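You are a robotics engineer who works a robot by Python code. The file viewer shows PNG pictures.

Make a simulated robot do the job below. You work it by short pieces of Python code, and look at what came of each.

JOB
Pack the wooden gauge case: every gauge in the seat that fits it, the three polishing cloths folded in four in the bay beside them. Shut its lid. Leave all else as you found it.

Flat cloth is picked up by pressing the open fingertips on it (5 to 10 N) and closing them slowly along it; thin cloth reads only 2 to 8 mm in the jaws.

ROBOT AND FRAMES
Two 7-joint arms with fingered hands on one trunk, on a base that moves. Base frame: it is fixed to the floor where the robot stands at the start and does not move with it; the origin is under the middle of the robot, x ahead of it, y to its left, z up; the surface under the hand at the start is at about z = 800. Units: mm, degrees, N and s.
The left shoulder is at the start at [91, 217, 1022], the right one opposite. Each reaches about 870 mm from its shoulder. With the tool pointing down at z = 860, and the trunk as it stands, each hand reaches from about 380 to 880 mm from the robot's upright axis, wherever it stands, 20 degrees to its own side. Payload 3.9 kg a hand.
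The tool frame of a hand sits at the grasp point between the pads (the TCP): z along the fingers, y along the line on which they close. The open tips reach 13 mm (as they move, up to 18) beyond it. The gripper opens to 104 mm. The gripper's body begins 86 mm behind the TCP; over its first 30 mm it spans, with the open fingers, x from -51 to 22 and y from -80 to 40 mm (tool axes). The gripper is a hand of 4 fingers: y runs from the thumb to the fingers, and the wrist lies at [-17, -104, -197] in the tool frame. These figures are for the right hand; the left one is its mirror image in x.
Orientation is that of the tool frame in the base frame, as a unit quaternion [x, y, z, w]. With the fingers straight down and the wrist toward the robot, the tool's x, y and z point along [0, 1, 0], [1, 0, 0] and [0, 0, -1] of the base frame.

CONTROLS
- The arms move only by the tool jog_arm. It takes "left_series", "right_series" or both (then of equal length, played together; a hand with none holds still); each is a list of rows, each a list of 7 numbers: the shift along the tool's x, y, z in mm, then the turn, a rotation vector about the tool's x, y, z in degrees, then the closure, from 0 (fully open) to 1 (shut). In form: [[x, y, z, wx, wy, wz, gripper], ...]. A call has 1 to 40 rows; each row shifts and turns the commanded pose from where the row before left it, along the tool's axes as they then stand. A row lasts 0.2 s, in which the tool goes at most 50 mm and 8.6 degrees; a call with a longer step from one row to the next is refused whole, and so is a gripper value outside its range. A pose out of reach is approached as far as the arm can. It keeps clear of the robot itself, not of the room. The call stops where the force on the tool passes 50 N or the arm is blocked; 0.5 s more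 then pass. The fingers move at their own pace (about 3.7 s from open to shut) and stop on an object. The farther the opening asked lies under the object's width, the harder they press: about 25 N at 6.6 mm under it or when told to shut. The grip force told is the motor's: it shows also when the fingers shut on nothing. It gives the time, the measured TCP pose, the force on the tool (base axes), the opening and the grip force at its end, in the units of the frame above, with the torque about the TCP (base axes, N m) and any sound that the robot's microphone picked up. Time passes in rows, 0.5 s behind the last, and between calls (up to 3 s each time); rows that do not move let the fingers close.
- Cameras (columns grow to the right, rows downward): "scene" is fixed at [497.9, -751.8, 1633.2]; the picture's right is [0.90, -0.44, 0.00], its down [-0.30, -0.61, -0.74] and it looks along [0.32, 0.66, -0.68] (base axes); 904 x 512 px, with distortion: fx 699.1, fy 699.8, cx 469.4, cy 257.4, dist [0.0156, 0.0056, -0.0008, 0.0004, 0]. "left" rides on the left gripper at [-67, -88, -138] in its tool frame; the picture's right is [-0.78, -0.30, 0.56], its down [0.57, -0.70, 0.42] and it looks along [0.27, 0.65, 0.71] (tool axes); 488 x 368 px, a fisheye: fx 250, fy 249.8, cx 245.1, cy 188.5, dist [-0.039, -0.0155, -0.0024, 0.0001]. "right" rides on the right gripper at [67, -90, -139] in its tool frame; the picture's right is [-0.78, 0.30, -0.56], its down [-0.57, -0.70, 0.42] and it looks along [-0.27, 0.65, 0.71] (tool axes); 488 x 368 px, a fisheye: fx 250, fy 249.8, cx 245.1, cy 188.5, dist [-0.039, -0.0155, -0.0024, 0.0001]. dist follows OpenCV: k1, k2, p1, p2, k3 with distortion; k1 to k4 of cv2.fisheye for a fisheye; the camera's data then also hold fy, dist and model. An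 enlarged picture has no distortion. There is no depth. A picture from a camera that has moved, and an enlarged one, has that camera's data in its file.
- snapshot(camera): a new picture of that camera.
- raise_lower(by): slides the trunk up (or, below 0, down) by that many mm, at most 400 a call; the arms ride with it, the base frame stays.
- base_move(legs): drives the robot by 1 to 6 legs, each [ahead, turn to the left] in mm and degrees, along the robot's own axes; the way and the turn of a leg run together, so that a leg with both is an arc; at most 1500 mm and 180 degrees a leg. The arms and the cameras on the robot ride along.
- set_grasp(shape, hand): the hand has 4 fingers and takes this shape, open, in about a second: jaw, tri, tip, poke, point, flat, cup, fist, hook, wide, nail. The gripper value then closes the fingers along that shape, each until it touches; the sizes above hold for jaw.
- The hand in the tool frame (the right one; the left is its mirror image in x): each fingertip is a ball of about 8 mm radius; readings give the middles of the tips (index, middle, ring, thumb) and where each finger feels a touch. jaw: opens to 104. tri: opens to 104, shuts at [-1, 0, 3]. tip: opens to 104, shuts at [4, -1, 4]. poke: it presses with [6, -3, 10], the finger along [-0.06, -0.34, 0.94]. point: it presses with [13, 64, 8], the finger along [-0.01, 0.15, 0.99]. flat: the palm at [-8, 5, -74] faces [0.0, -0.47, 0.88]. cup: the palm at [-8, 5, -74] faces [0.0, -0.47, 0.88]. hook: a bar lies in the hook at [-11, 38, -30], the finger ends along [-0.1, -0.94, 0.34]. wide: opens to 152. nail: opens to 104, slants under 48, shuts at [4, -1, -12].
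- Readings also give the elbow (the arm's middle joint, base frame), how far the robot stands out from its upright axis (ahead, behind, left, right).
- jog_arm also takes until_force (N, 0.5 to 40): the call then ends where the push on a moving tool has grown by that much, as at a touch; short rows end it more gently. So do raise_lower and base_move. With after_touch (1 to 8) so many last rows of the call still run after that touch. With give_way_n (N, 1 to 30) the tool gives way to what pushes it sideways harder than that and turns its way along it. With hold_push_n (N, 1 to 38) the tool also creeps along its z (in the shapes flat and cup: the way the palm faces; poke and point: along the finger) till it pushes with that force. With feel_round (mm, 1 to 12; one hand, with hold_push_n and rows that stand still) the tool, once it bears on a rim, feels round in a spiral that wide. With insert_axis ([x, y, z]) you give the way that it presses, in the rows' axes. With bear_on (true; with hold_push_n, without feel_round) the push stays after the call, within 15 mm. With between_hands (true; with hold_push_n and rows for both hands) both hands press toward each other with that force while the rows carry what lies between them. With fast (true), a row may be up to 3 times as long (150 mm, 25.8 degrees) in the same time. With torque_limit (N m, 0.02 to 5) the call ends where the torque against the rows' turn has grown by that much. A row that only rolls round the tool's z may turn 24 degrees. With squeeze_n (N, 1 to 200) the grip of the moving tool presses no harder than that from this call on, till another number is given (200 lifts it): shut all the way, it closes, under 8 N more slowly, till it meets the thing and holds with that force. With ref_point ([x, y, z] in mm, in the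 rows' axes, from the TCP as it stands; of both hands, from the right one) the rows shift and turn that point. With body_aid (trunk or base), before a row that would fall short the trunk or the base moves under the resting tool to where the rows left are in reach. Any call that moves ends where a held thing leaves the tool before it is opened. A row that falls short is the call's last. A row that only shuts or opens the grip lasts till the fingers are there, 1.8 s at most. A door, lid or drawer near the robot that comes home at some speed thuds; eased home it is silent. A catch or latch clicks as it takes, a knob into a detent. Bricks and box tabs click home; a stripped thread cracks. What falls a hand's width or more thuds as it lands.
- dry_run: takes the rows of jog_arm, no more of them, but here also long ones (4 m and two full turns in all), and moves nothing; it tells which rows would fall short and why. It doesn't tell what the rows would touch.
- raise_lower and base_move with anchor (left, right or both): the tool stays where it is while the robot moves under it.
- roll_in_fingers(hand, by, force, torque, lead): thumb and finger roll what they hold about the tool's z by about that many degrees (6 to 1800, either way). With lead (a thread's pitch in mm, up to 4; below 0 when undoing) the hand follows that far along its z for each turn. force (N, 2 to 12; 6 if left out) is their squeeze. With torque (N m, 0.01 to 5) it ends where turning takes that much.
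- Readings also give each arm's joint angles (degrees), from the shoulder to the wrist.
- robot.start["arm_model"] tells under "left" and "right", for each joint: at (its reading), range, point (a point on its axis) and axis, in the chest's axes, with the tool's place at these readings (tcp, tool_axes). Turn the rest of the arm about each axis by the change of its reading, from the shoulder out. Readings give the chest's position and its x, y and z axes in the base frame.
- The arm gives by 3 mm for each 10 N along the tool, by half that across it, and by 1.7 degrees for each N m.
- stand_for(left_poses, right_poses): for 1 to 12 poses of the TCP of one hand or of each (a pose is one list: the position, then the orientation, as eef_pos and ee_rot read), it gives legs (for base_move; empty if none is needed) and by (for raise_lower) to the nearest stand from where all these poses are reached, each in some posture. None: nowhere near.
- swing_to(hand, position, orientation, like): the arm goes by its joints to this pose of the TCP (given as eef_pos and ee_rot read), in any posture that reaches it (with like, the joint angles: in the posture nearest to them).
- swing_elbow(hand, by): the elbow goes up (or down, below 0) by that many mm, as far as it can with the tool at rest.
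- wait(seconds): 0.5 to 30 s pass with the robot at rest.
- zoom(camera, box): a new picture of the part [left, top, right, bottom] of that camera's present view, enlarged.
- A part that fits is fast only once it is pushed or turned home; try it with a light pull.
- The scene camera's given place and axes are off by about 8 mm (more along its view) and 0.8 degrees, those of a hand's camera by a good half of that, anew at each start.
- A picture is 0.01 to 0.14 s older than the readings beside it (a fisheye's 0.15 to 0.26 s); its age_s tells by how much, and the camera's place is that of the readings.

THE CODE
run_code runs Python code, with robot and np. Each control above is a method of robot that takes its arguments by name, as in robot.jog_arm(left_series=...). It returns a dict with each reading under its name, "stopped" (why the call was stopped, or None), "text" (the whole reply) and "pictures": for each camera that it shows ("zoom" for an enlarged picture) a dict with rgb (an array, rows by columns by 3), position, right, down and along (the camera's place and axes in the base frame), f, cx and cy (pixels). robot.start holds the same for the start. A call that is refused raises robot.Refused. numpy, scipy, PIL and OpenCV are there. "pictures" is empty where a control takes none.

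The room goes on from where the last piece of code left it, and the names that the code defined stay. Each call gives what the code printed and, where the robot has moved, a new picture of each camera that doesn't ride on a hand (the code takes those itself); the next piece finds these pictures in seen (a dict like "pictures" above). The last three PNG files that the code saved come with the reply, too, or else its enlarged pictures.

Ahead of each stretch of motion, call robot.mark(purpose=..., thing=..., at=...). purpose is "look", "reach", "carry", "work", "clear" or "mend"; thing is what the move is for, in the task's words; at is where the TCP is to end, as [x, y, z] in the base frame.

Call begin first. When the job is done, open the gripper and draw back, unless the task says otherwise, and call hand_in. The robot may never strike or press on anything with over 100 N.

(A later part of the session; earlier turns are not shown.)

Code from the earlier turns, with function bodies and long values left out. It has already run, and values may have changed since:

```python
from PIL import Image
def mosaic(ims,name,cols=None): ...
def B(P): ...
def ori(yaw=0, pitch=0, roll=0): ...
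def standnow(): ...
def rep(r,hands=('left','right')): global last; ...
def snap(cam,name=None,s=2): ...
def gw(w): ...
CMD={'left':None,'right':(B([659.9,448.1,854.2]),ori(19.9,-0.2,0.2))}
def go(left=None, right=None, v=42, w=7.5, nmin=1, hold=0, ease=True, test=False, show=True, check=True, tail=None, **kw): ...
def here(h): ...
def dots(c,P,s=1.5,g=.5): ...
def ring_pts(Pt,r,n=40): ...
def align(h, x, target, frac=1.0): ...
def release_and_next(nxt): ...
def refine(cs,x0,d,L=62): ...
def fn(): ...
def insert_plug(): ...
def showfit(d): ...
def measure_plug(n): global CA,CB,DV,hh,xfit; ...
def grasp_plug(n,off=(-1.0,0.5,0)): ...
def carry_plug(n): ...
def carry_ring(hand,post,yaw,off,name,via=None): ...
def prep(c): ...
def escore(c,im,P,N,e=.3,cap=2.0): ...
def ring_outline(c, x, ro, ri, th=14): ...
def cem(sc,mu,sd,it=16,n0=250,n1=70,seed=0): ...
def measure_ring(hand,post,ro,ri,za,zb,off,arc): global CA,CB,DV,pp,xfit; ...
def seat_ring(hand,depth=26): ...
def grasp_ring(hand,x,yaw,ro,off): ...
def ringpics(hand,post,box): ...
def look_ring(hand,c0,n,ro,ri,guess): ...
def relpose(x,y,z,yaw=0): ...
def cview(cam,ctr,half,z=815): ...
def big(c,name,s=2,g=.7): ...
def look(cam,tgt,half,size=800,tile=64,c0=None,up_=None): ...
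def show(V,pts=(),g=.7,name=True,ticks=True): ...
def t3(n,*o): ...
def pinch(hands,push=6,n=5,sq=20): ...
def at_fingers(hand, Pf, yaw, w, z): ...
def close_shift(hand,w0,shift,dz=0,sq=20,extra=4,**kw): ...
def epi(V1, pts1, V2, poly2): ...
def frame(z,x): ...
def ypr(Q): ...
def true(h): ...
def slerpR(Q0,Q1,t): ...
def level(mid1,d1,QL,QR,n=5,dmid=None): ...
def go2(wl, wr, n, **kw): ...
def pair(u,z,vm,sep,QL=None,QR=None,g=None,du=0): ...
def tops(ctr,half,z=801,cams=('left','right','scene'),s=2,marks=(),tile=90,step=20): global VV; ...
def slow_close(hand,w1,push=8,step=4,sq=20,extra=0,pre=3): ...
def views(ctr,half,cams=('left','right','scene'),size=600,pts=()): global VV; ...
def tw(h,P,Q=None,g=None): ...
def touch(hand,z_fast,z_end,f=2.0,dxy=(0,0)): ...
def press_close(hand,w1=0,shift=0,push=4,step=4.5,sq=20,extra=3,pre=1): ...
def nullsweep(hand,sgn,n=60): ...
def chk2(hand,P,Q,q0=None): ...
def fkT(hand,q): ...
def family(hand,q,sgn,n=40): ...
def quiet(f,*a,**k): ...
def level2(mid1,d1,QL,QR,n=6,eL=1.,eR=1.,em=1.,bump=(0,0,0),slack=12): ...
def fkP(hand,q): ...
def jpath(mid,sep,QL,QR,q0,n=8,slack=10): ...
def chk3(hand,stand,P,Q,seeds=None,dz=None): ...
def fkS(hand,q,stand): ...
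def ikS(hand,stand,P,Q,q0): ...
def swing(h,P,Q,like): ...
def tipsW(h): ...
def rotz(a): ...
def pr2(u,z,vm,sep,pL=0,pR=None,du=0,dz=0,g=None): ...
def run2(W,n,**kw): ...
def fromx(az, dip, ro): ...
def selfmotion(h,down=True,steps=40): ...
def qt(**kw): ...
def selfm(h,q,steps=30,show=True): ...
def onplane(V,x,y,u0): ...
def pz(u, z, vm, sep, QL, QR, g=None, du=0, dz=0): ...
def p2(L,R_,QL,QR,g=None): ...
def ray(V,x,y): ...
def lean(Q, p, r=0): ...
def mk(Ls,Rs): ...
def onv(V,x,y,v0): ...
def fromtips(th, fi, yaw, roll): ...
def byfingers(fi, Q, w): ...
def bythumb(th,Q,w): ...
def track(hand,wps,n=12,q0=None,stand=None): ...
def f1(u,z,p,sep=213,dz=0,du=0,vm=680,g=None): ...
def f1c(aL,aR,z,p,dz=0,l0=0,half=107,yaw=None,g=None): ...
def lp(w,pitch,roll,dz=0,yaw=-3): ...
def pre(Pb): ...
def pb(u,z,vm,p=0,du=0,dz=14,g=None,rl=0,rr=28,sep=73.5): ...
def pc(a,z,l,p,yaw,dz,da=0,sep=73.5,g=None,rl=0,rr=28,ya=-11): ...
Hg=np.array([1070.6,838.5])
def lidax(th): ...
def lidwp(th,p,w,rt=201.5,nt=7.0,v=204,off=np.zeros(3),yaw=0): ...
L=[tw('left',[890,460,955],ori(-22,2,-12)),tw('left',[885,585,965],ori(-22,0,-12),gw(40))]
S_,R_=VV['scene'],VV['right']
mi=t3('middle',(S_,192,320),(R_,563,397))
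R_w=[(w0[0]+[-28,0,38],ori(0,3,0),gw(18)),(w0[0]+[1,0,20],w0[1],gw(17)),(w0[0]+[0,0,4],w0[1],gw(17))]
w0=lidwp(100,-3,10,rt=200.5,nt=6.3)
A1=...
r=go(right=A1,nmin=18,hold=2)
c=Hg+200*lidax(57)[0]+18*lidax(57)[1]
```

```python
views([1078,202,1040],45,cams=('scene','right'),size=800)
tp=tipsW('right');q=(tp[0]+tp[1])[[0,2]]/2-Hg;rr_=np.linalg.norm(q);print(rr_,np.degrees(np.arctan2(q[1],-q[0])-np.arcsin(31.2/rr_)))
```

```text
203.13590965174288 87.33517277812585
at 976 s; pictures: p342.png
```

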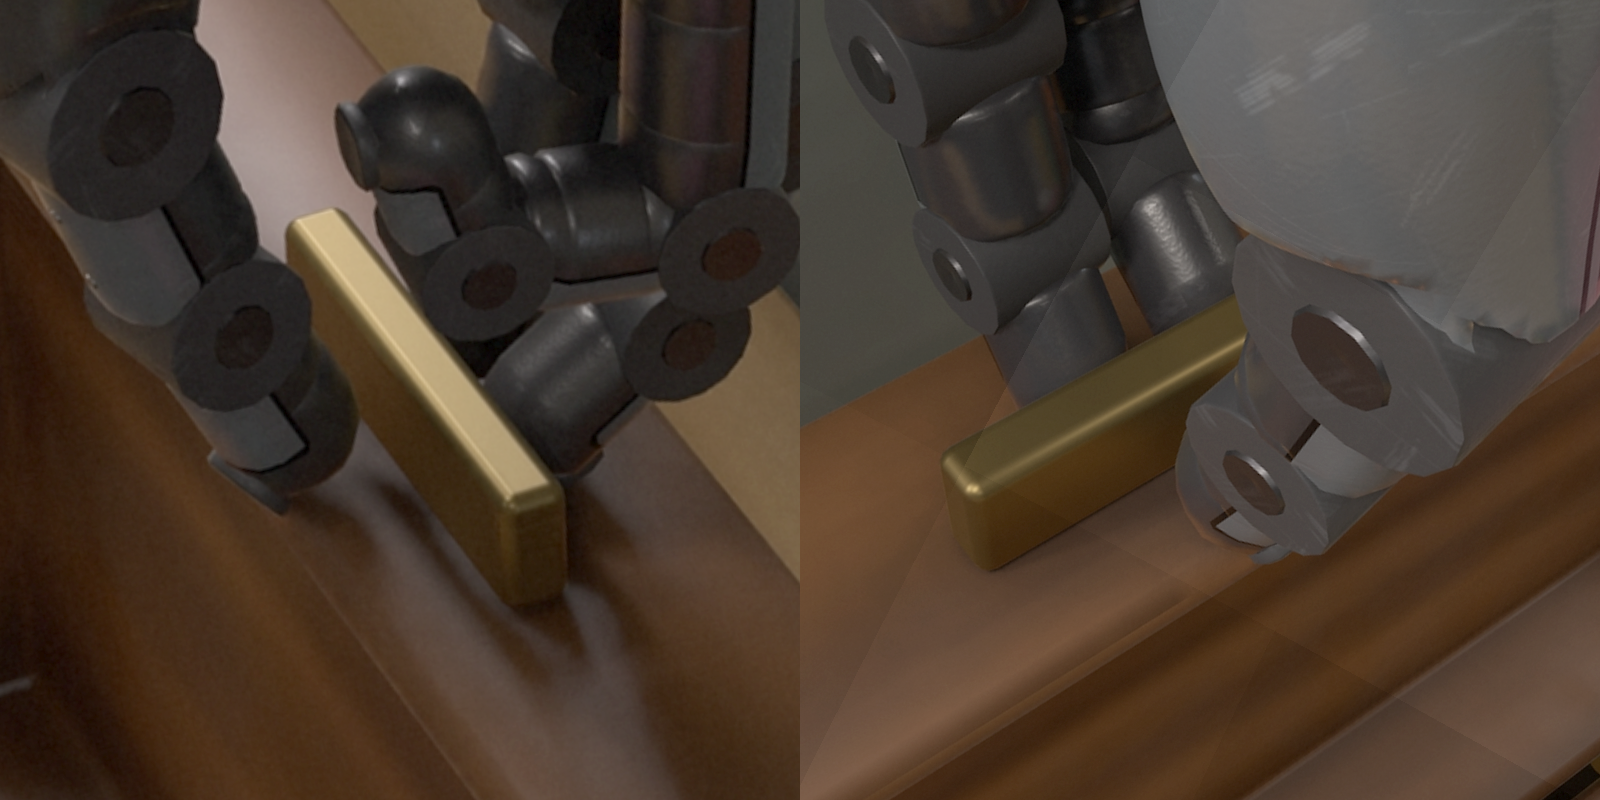

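```python
A1=[lidwp(th,p,13,rt=rt,nt=5.5) for th,p,rt in [(81,9,201.5),(74,16,202),(67,23,202),(60,30,202),(53,37,202)]]
print(qt(right=A1))
r=go(right=A1,nmin=13,hold=2)
print(r['right_joint angles'],[t.round(1) for t in tipsW('right')])
S0=snap('scene')
c=tipsW('right')[3]
views([c[0]+8,202,c[2]+8],50,cams=('scene','right','left'),size=660)
```

```text
(True, "5 rows: ['every row is in reach']")
t=978.9 stopped: None
  right T [ 961.5  204.3 1011.9] ypr [-0.1 36.8 -0.3] F [-1.2  1.2  1. ] w 12.9 gf 0.0 {'right_mean force': [-0.73, 1.67, 0.95], 'right_touch': [None, None, None, [-0.8, -6.3, 2.8]]}
[32.1, 71.9, -46.3, 115.1, 6.8, -22.0, 69.0] [array([ 977.4,  212.6, 1019.2]), array([ 978.1,  193.2, 1019.7]), array([ 925.6,  174.4, 1052.5]), array([ 953. ,  204.3, 1002. ])]
at 979 s; pictures: scene, p343.png
```

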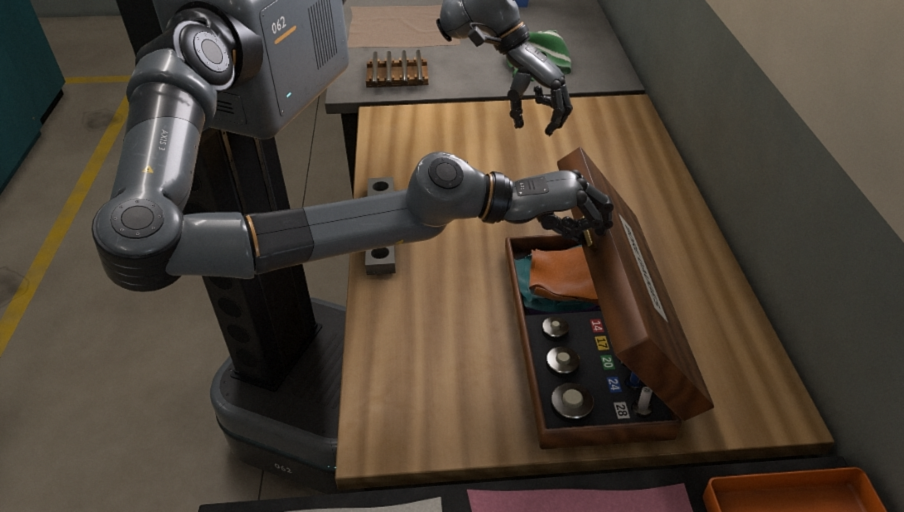

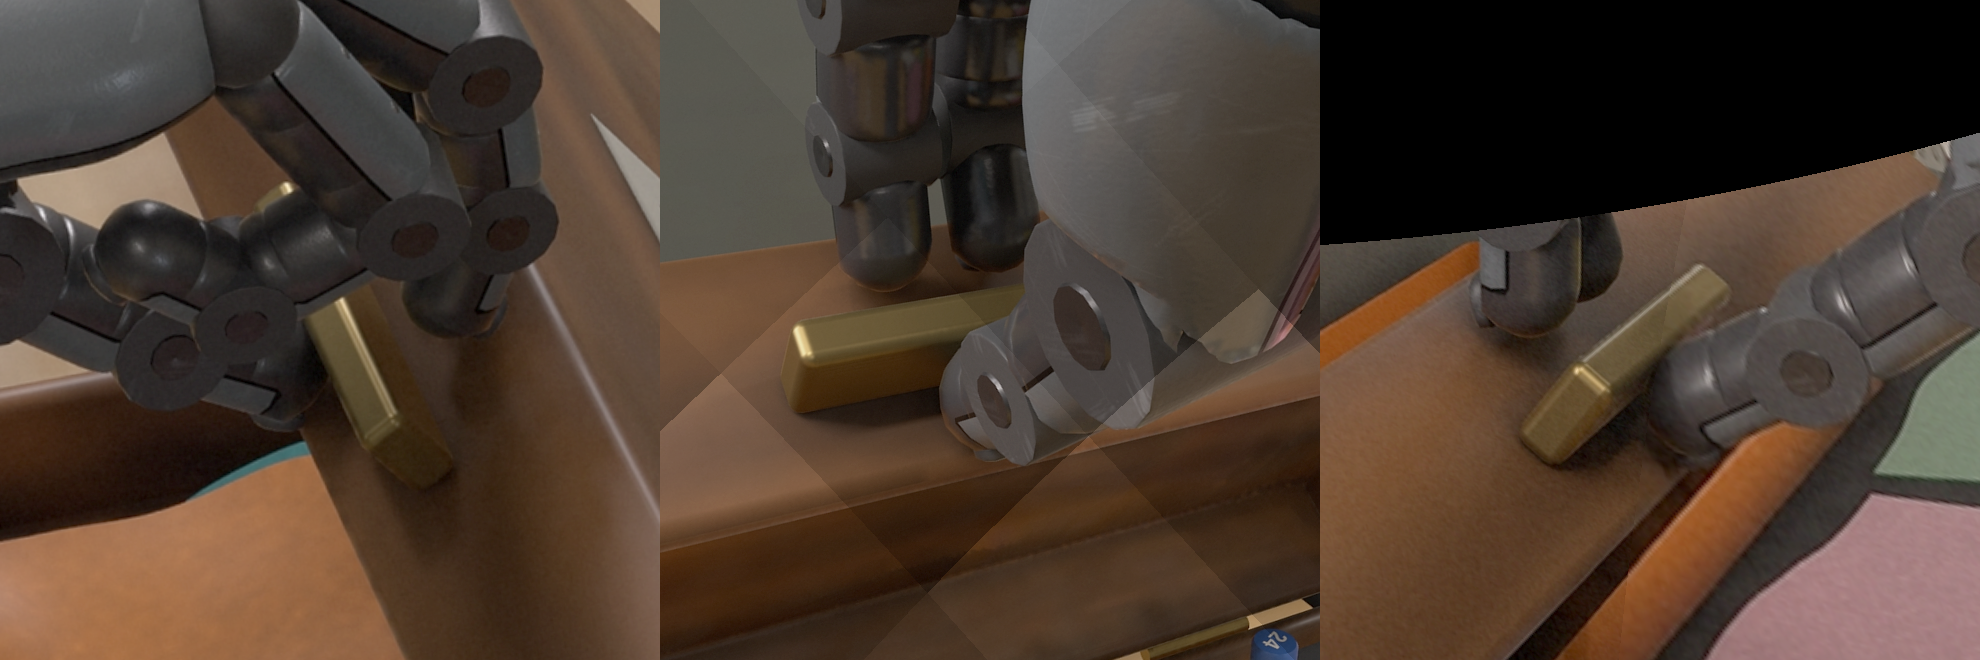

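```python
A2=[lidwp(th,p,w,rt=201.5,nt=nt) for th,p,w,nt in [(47,43,30,6),(41,49,47,6.5),(35,53,60,6.5),(27,55,62,6.5),(19,55,62,6.5),(11,55,62,6.5)]]
print(qt(right=A2+[lidwp(-2,55,62,rt=202)]))
r=go(right=A2,nmin=22,hold=2)
print(r['right_joint angles'],[t.round(1) for t in tipsW('right')])
S0=snap('scene')
c=tipsW('right')[3]
views([c[0]+12,202,c[2]+12],60,cams=('scene','right','left'),size=660)
```

```text
(True, "6 rows: ['every row is in reach']")
t=983.8 stopped: None
  right T [892.1 204.5 914.5] ypr [ 0.2 55.  -0.4] F [-1.3  1.6 -0.5] w 60.3 gf 0.1 {'right_mean force': [-0.65, 1.95, -0.57], 'right_touch': [None, None, None, [-0.2, -35.0, -6.4]]}
[-8.2, 33.7, -16.1, 106.7, -25.9, 7.1, 55.3] [array([919.8, 214.5, 945.5]), array([918.8, 193.6, 945.4]), array([846.2, 174.4, 941.4]), array([874.3, 204. , 882.1])]
at 984 s; pictures: scene, p344.png
```

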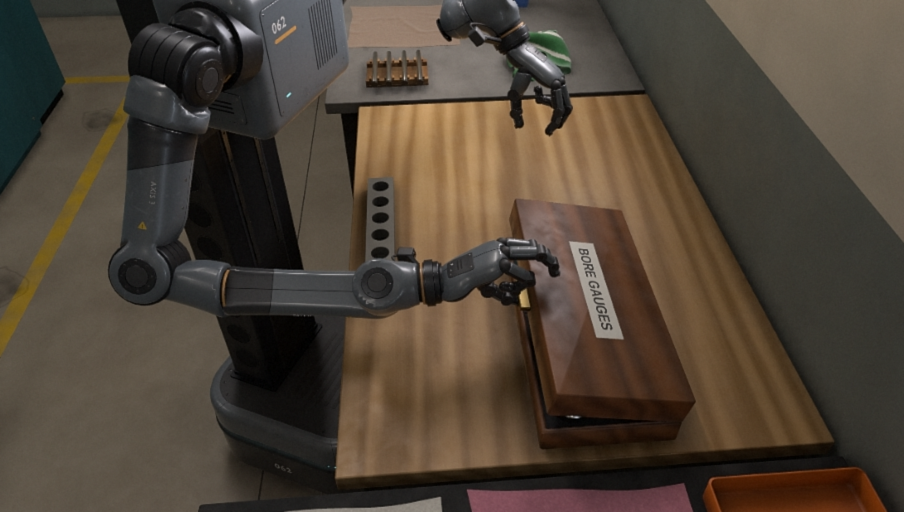

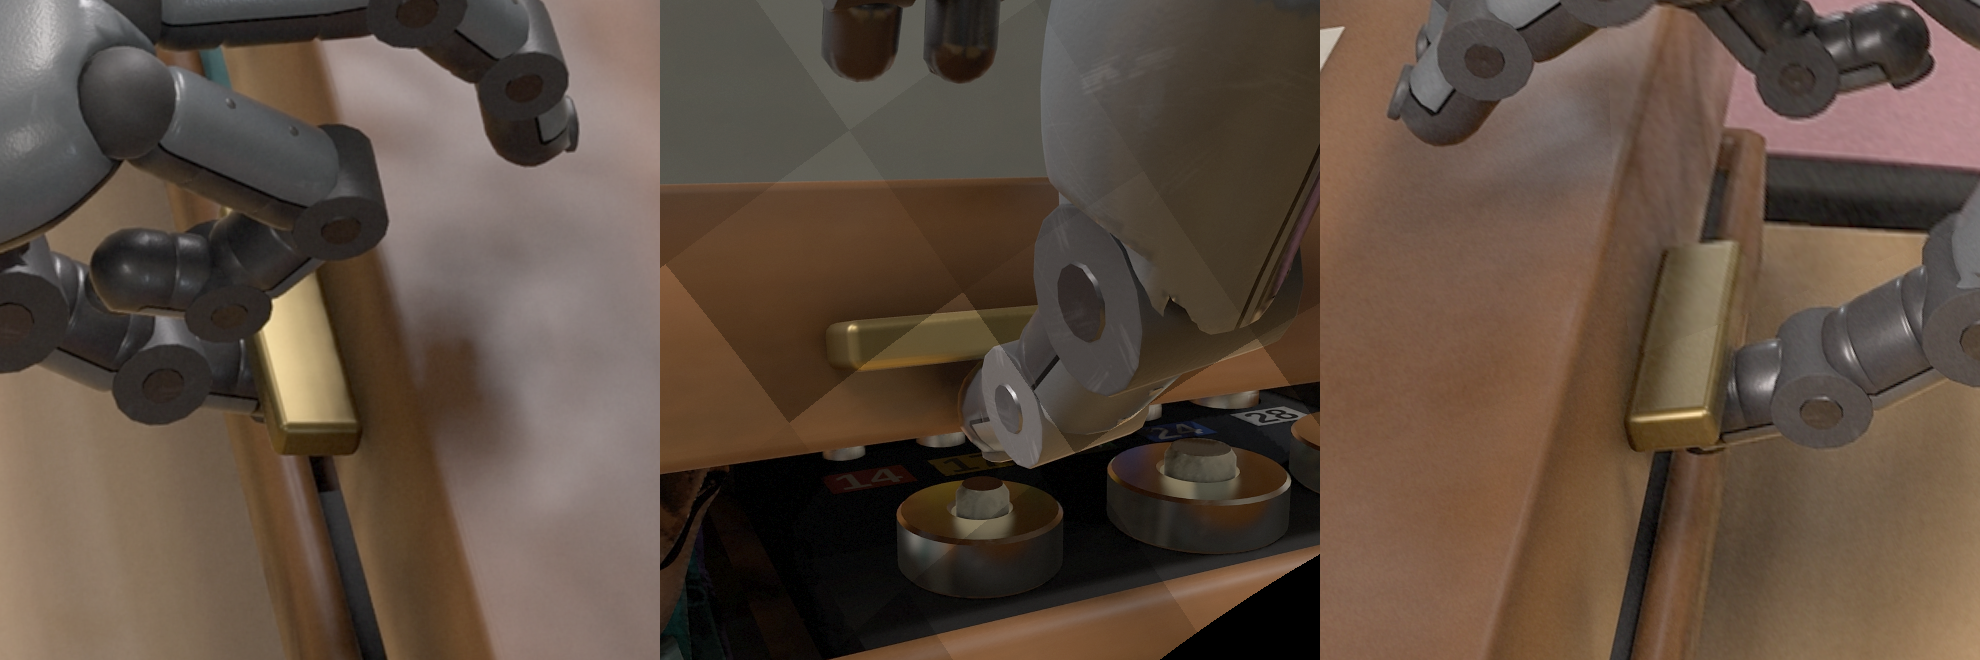

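```python
A3=[lidwp(th,55,62,rt=rt,nt=6.5) for th,rt in [(5,202.5),(1,203.3),(-1.6,203.6)]]
r=go(right=A3,nmin=12,hold=2)
print([l for l in r['text'].split('\n') if not l.startswith(('left','right'))])
print([t.round(1) for t in tipsW('right')])
S0=snap('scene')
views([882,202,850],60,cams=('scene','right','left'),size=660)
```

```text
t=987.1 stopped: None
  right T [885.4 204.1 870.9] ypr [ 0.1 55.  -0.2] F [-1.1  1.5  0.9] w 59.9 gf 0.0 {'right_mean force': [-0.57, 1.82, 0.75]}
['clock: 987.1', 'trunk travel left (down, up): [-628.0, 312.0]', 'robot x, y, heading: [649.8, 431.8, -47.0]', 'stands out: [620.0, 240.0, 550.0, 430.0]', 'chest position: [651.5, 430.2, 1174.8]', 'chest axes: [[0.6795, -0.7336, -0.0001], [0.7336, 0.6795, 0.0], [0.0001, -0.0001, 1.0]]']
[array([913. , 214.1, 902. ]), array([912.1, 193.2, 901.8]), array([839.5, 173.9, 897.7]), array([867.8, 204.6, 838.3])]
at 987 s; pictures: scene, p345.png
```

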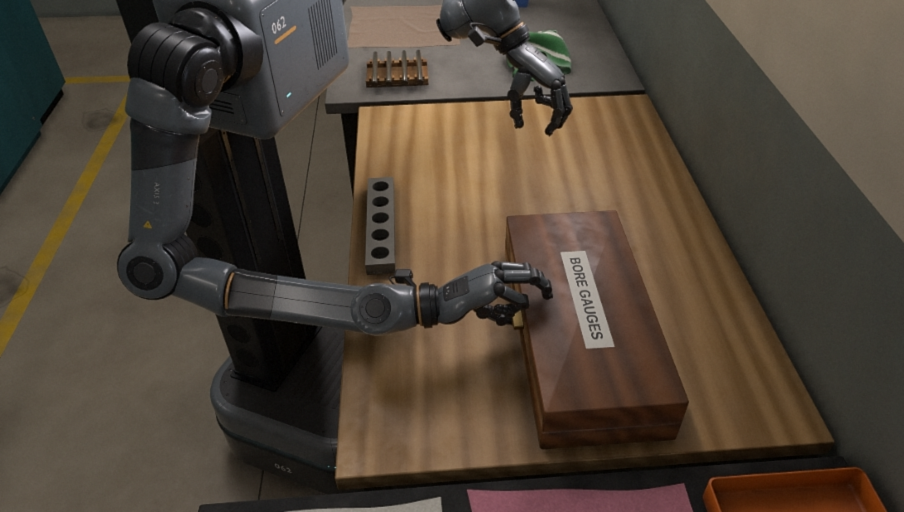

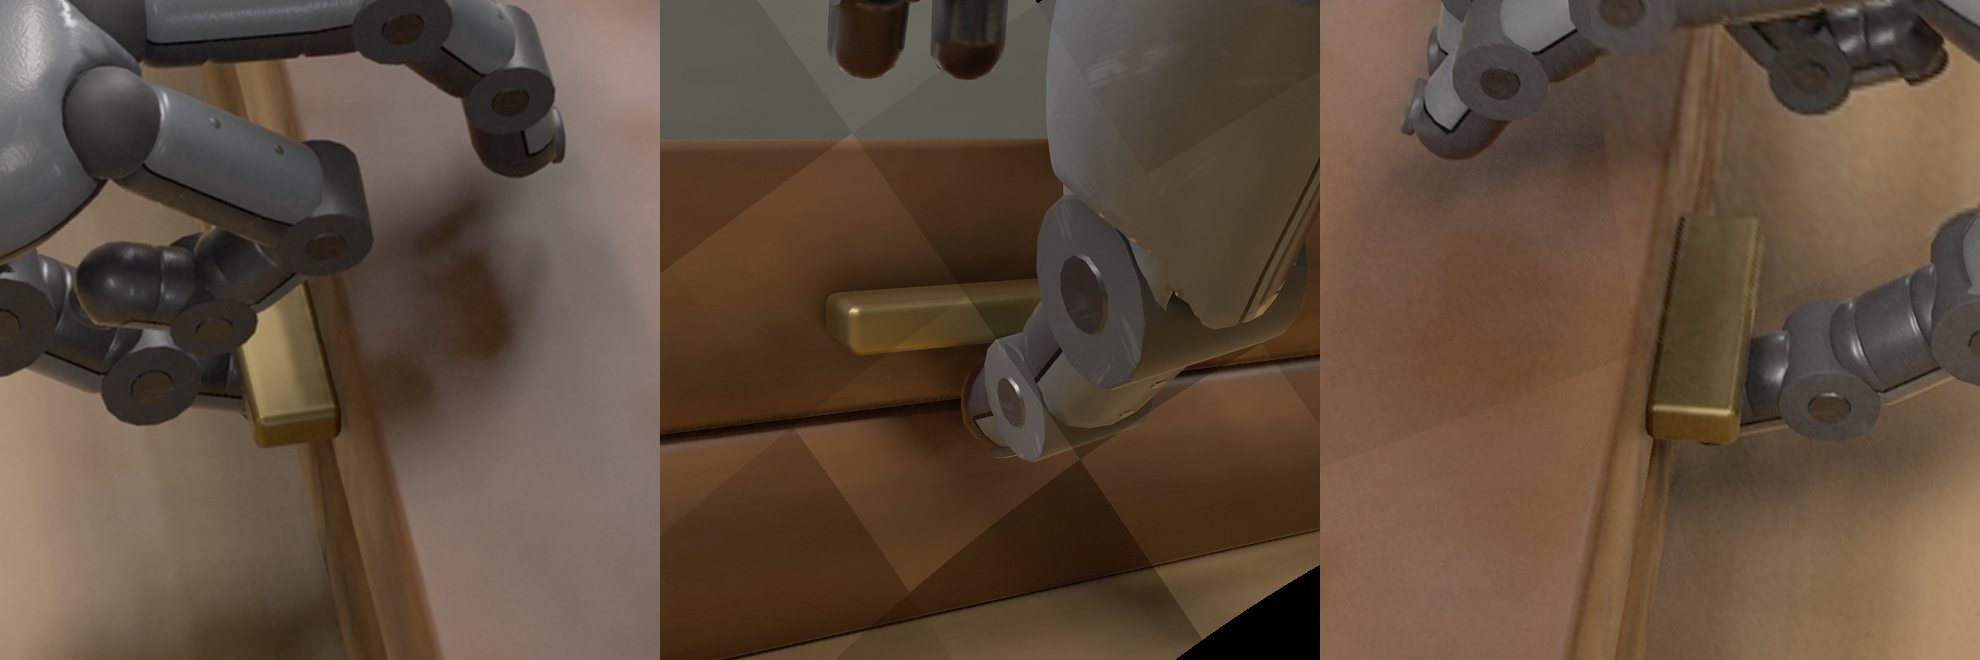

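```python
V=look('scene',[975,4,840],115,1100);show(V)
V2=look('right',[881,300,840],90,900);show(V2)
```

```text
at 987 s; pictures: p346.png, p347.png
```

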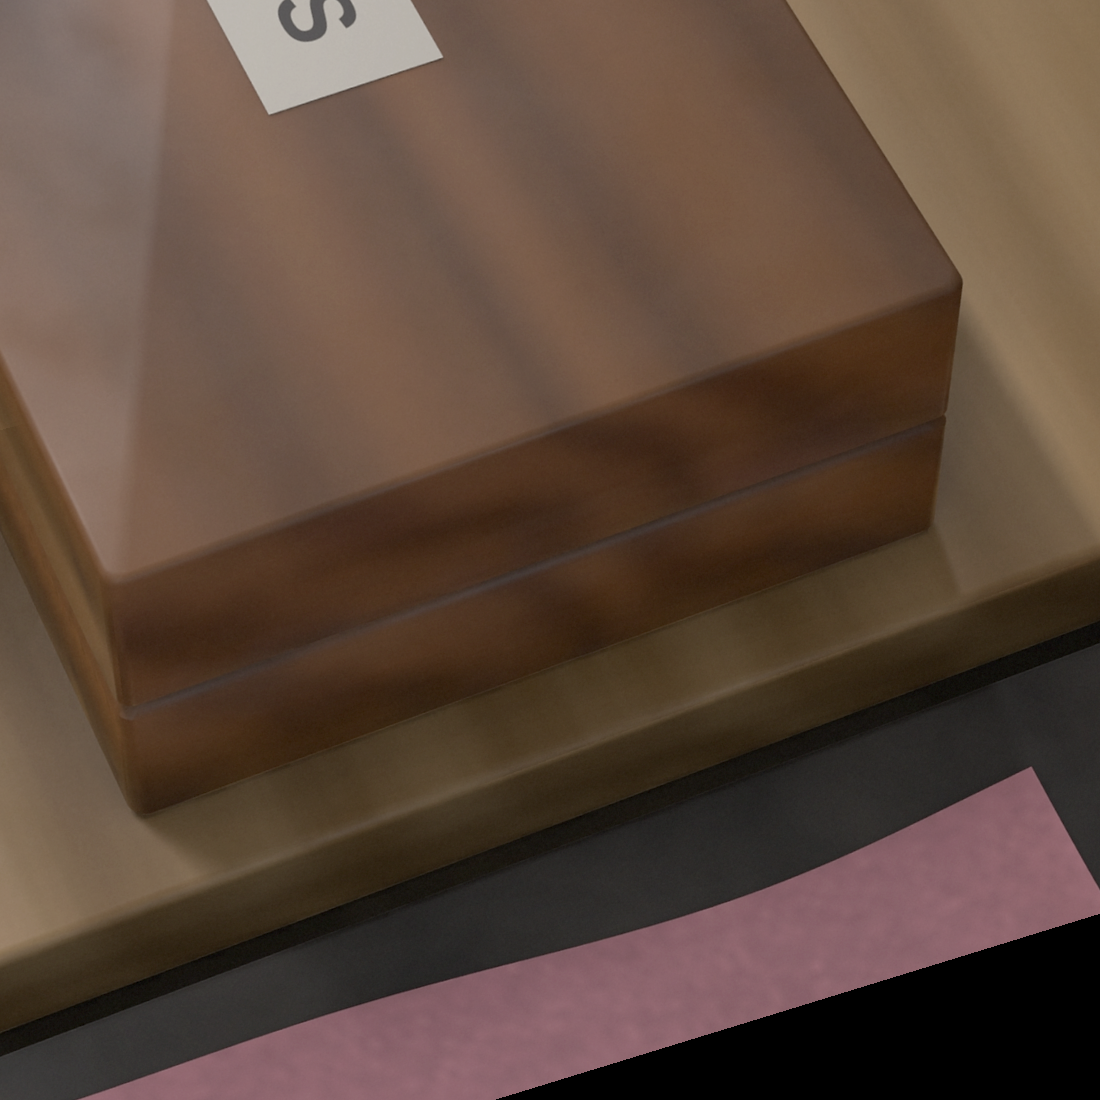

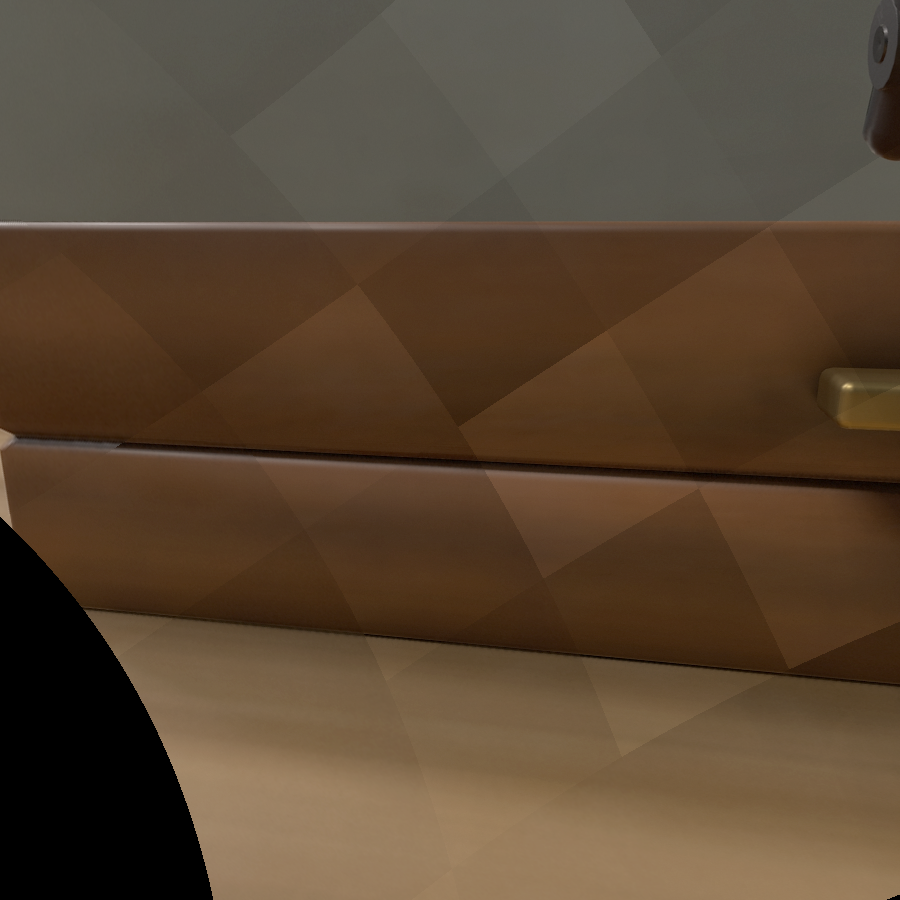

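```python
robot.mark(purpose='clear',thing='case lid',at=B([800,205,1010]).tolist())
p=true('right')
R_=[tw('right',p+[-32,0,3],None,gw(66)),tw('right',[825,204,930],ori(0,46,0),gw(86)),tw('right',[800,205,1010],ori(0,32,0),0.)]
L=[tw('left',true('left')+[0,25,40],None,0.)]
print(qt(left=L,right=R_))
r=go(left=L,right=R_,nmin=11,hold=3)
S0=snap('scene',fn())
```

```text
(True, "5 rows: ['every row is in reach']")
t=990.4 stopped: None
  left T [ 950.2  579.1 1007.9] ypr [-22.4  -0.2 -12. ] F [ 0.5 -0.   0. ] w 99.2 gf 0.0 {'left_mean force': [0.45, 0.01, 0.07]}
  right T [ 797.9  206.  1007.7] ypr [-0.1 32.2  0.1] F [-0.8  0.9  0.5] w 96.2 gf 0.1 {'right_mean force': [-0.37, 1.06, 0.62]}
at 990 s; pictures: scene, p348.png
```

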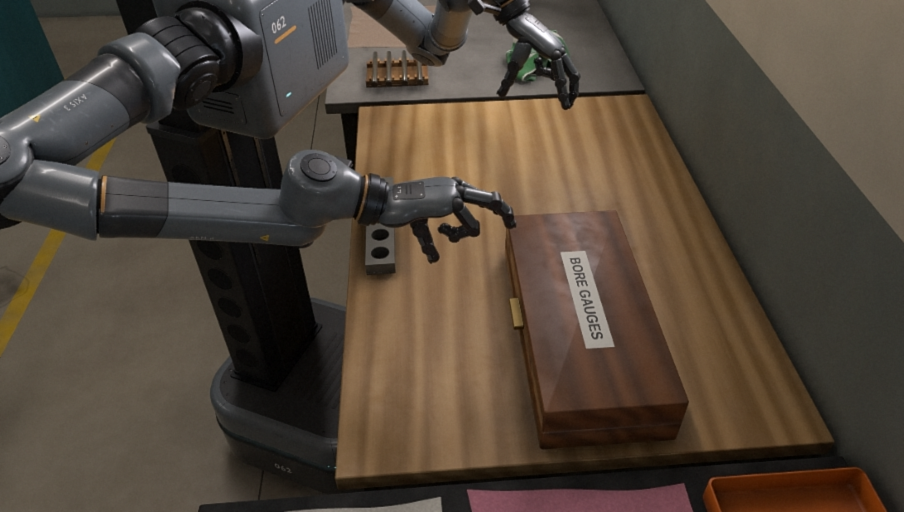

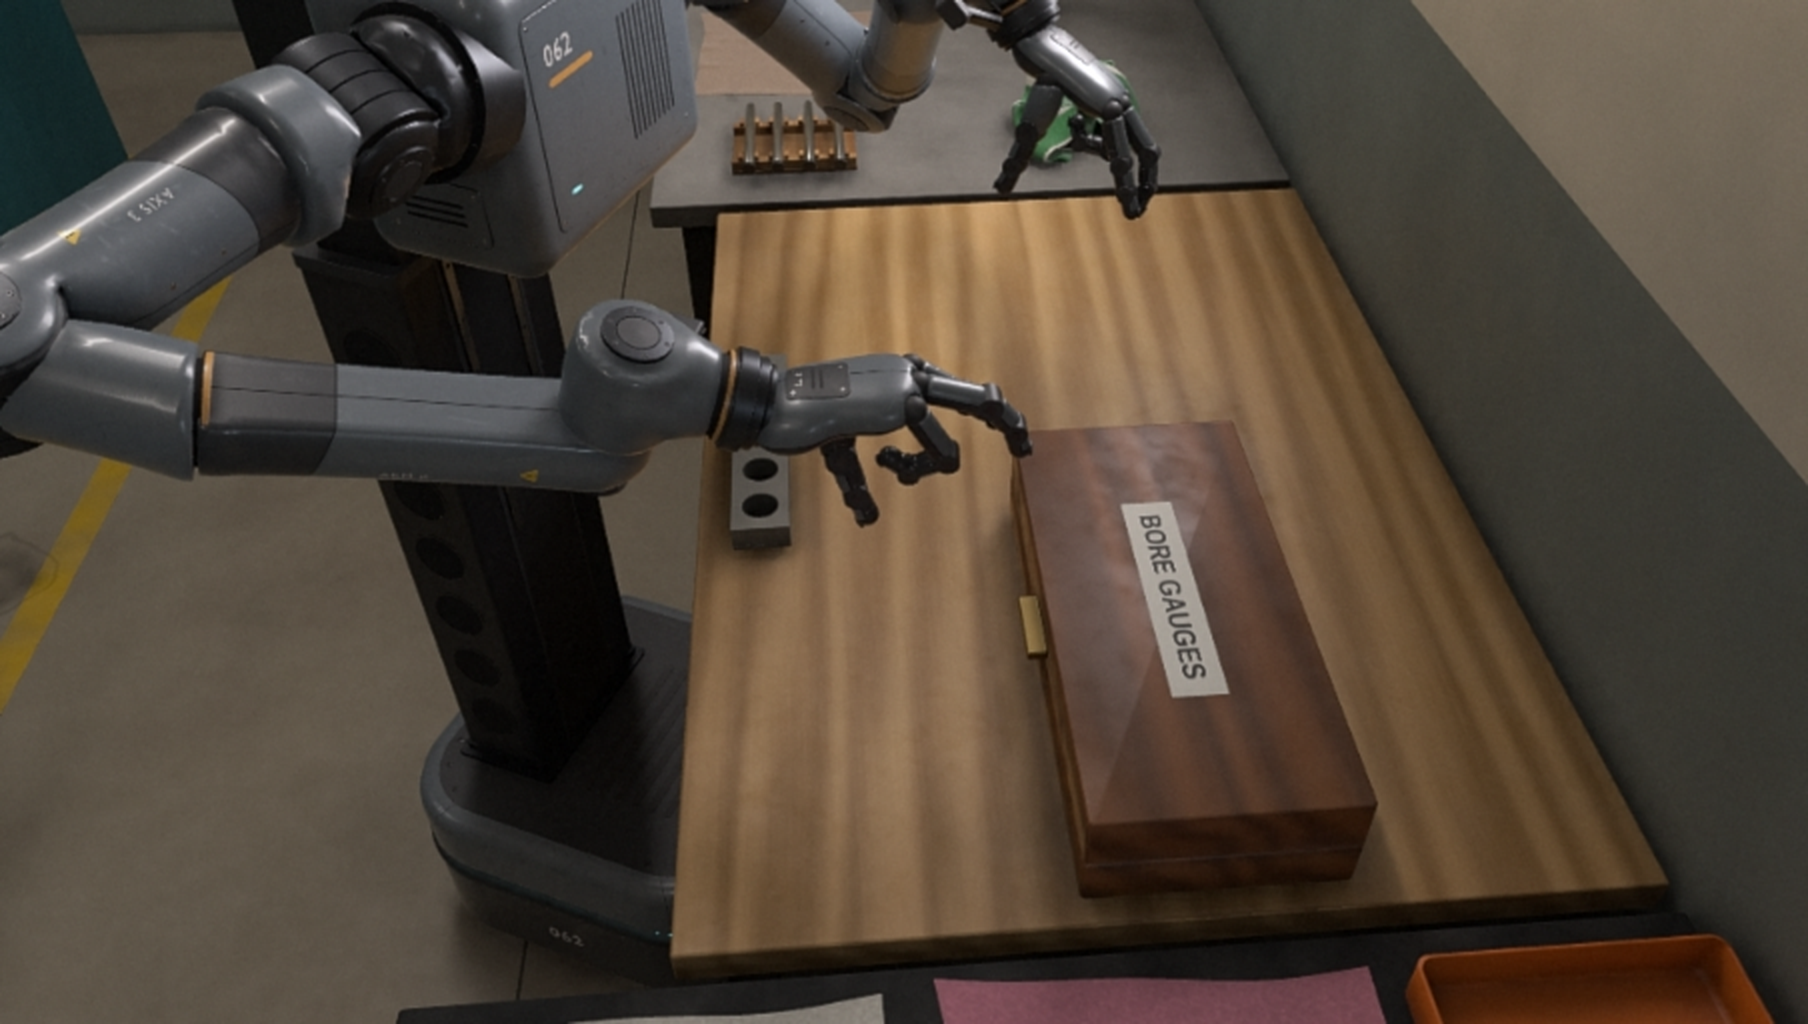

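```python
a=robot.start['pictures']['scene']['rgb'];b=S0['rgb']
dif=np.clip(np.abs(a.astype(int)-b.astype(int))*3,0,255).astype(np.uint8)
mosaic([Image.fromarray(x) for x in (a,b,dif)],fn(),2)
```

```text
at 990 s; pictures: p349.png
```

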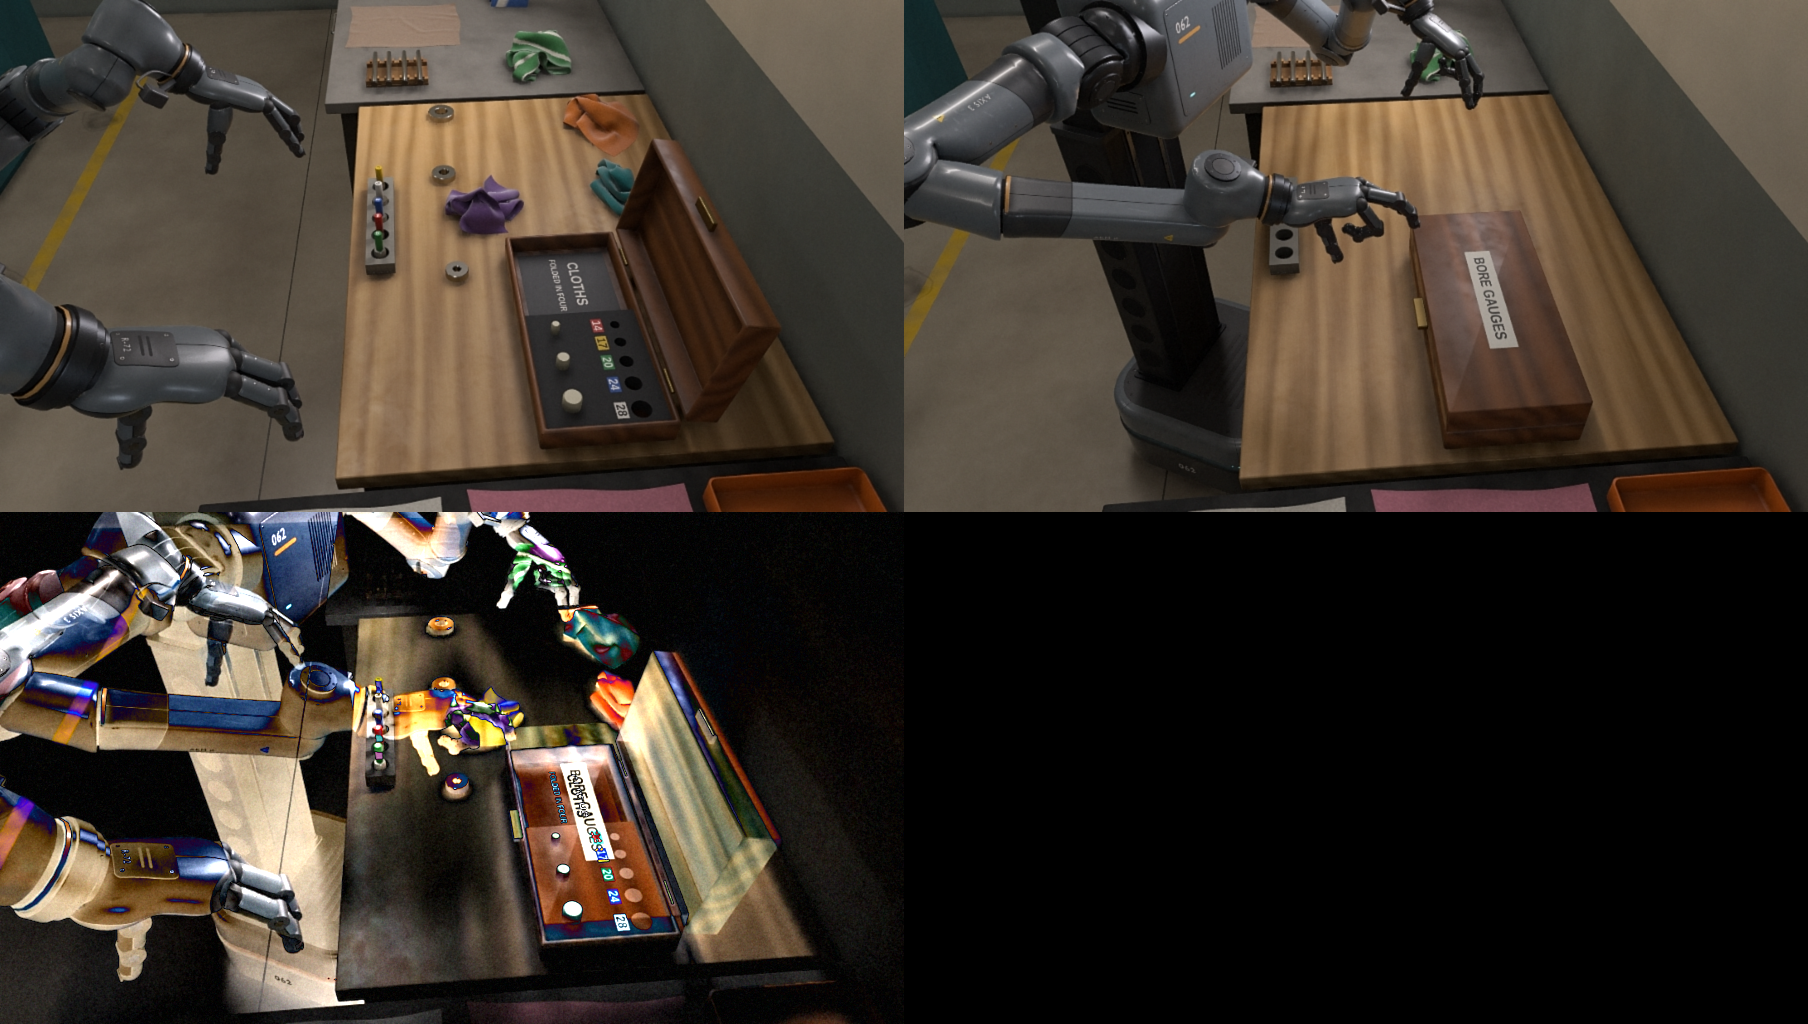

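Request:
hand_in()

```text
Handed in.
```

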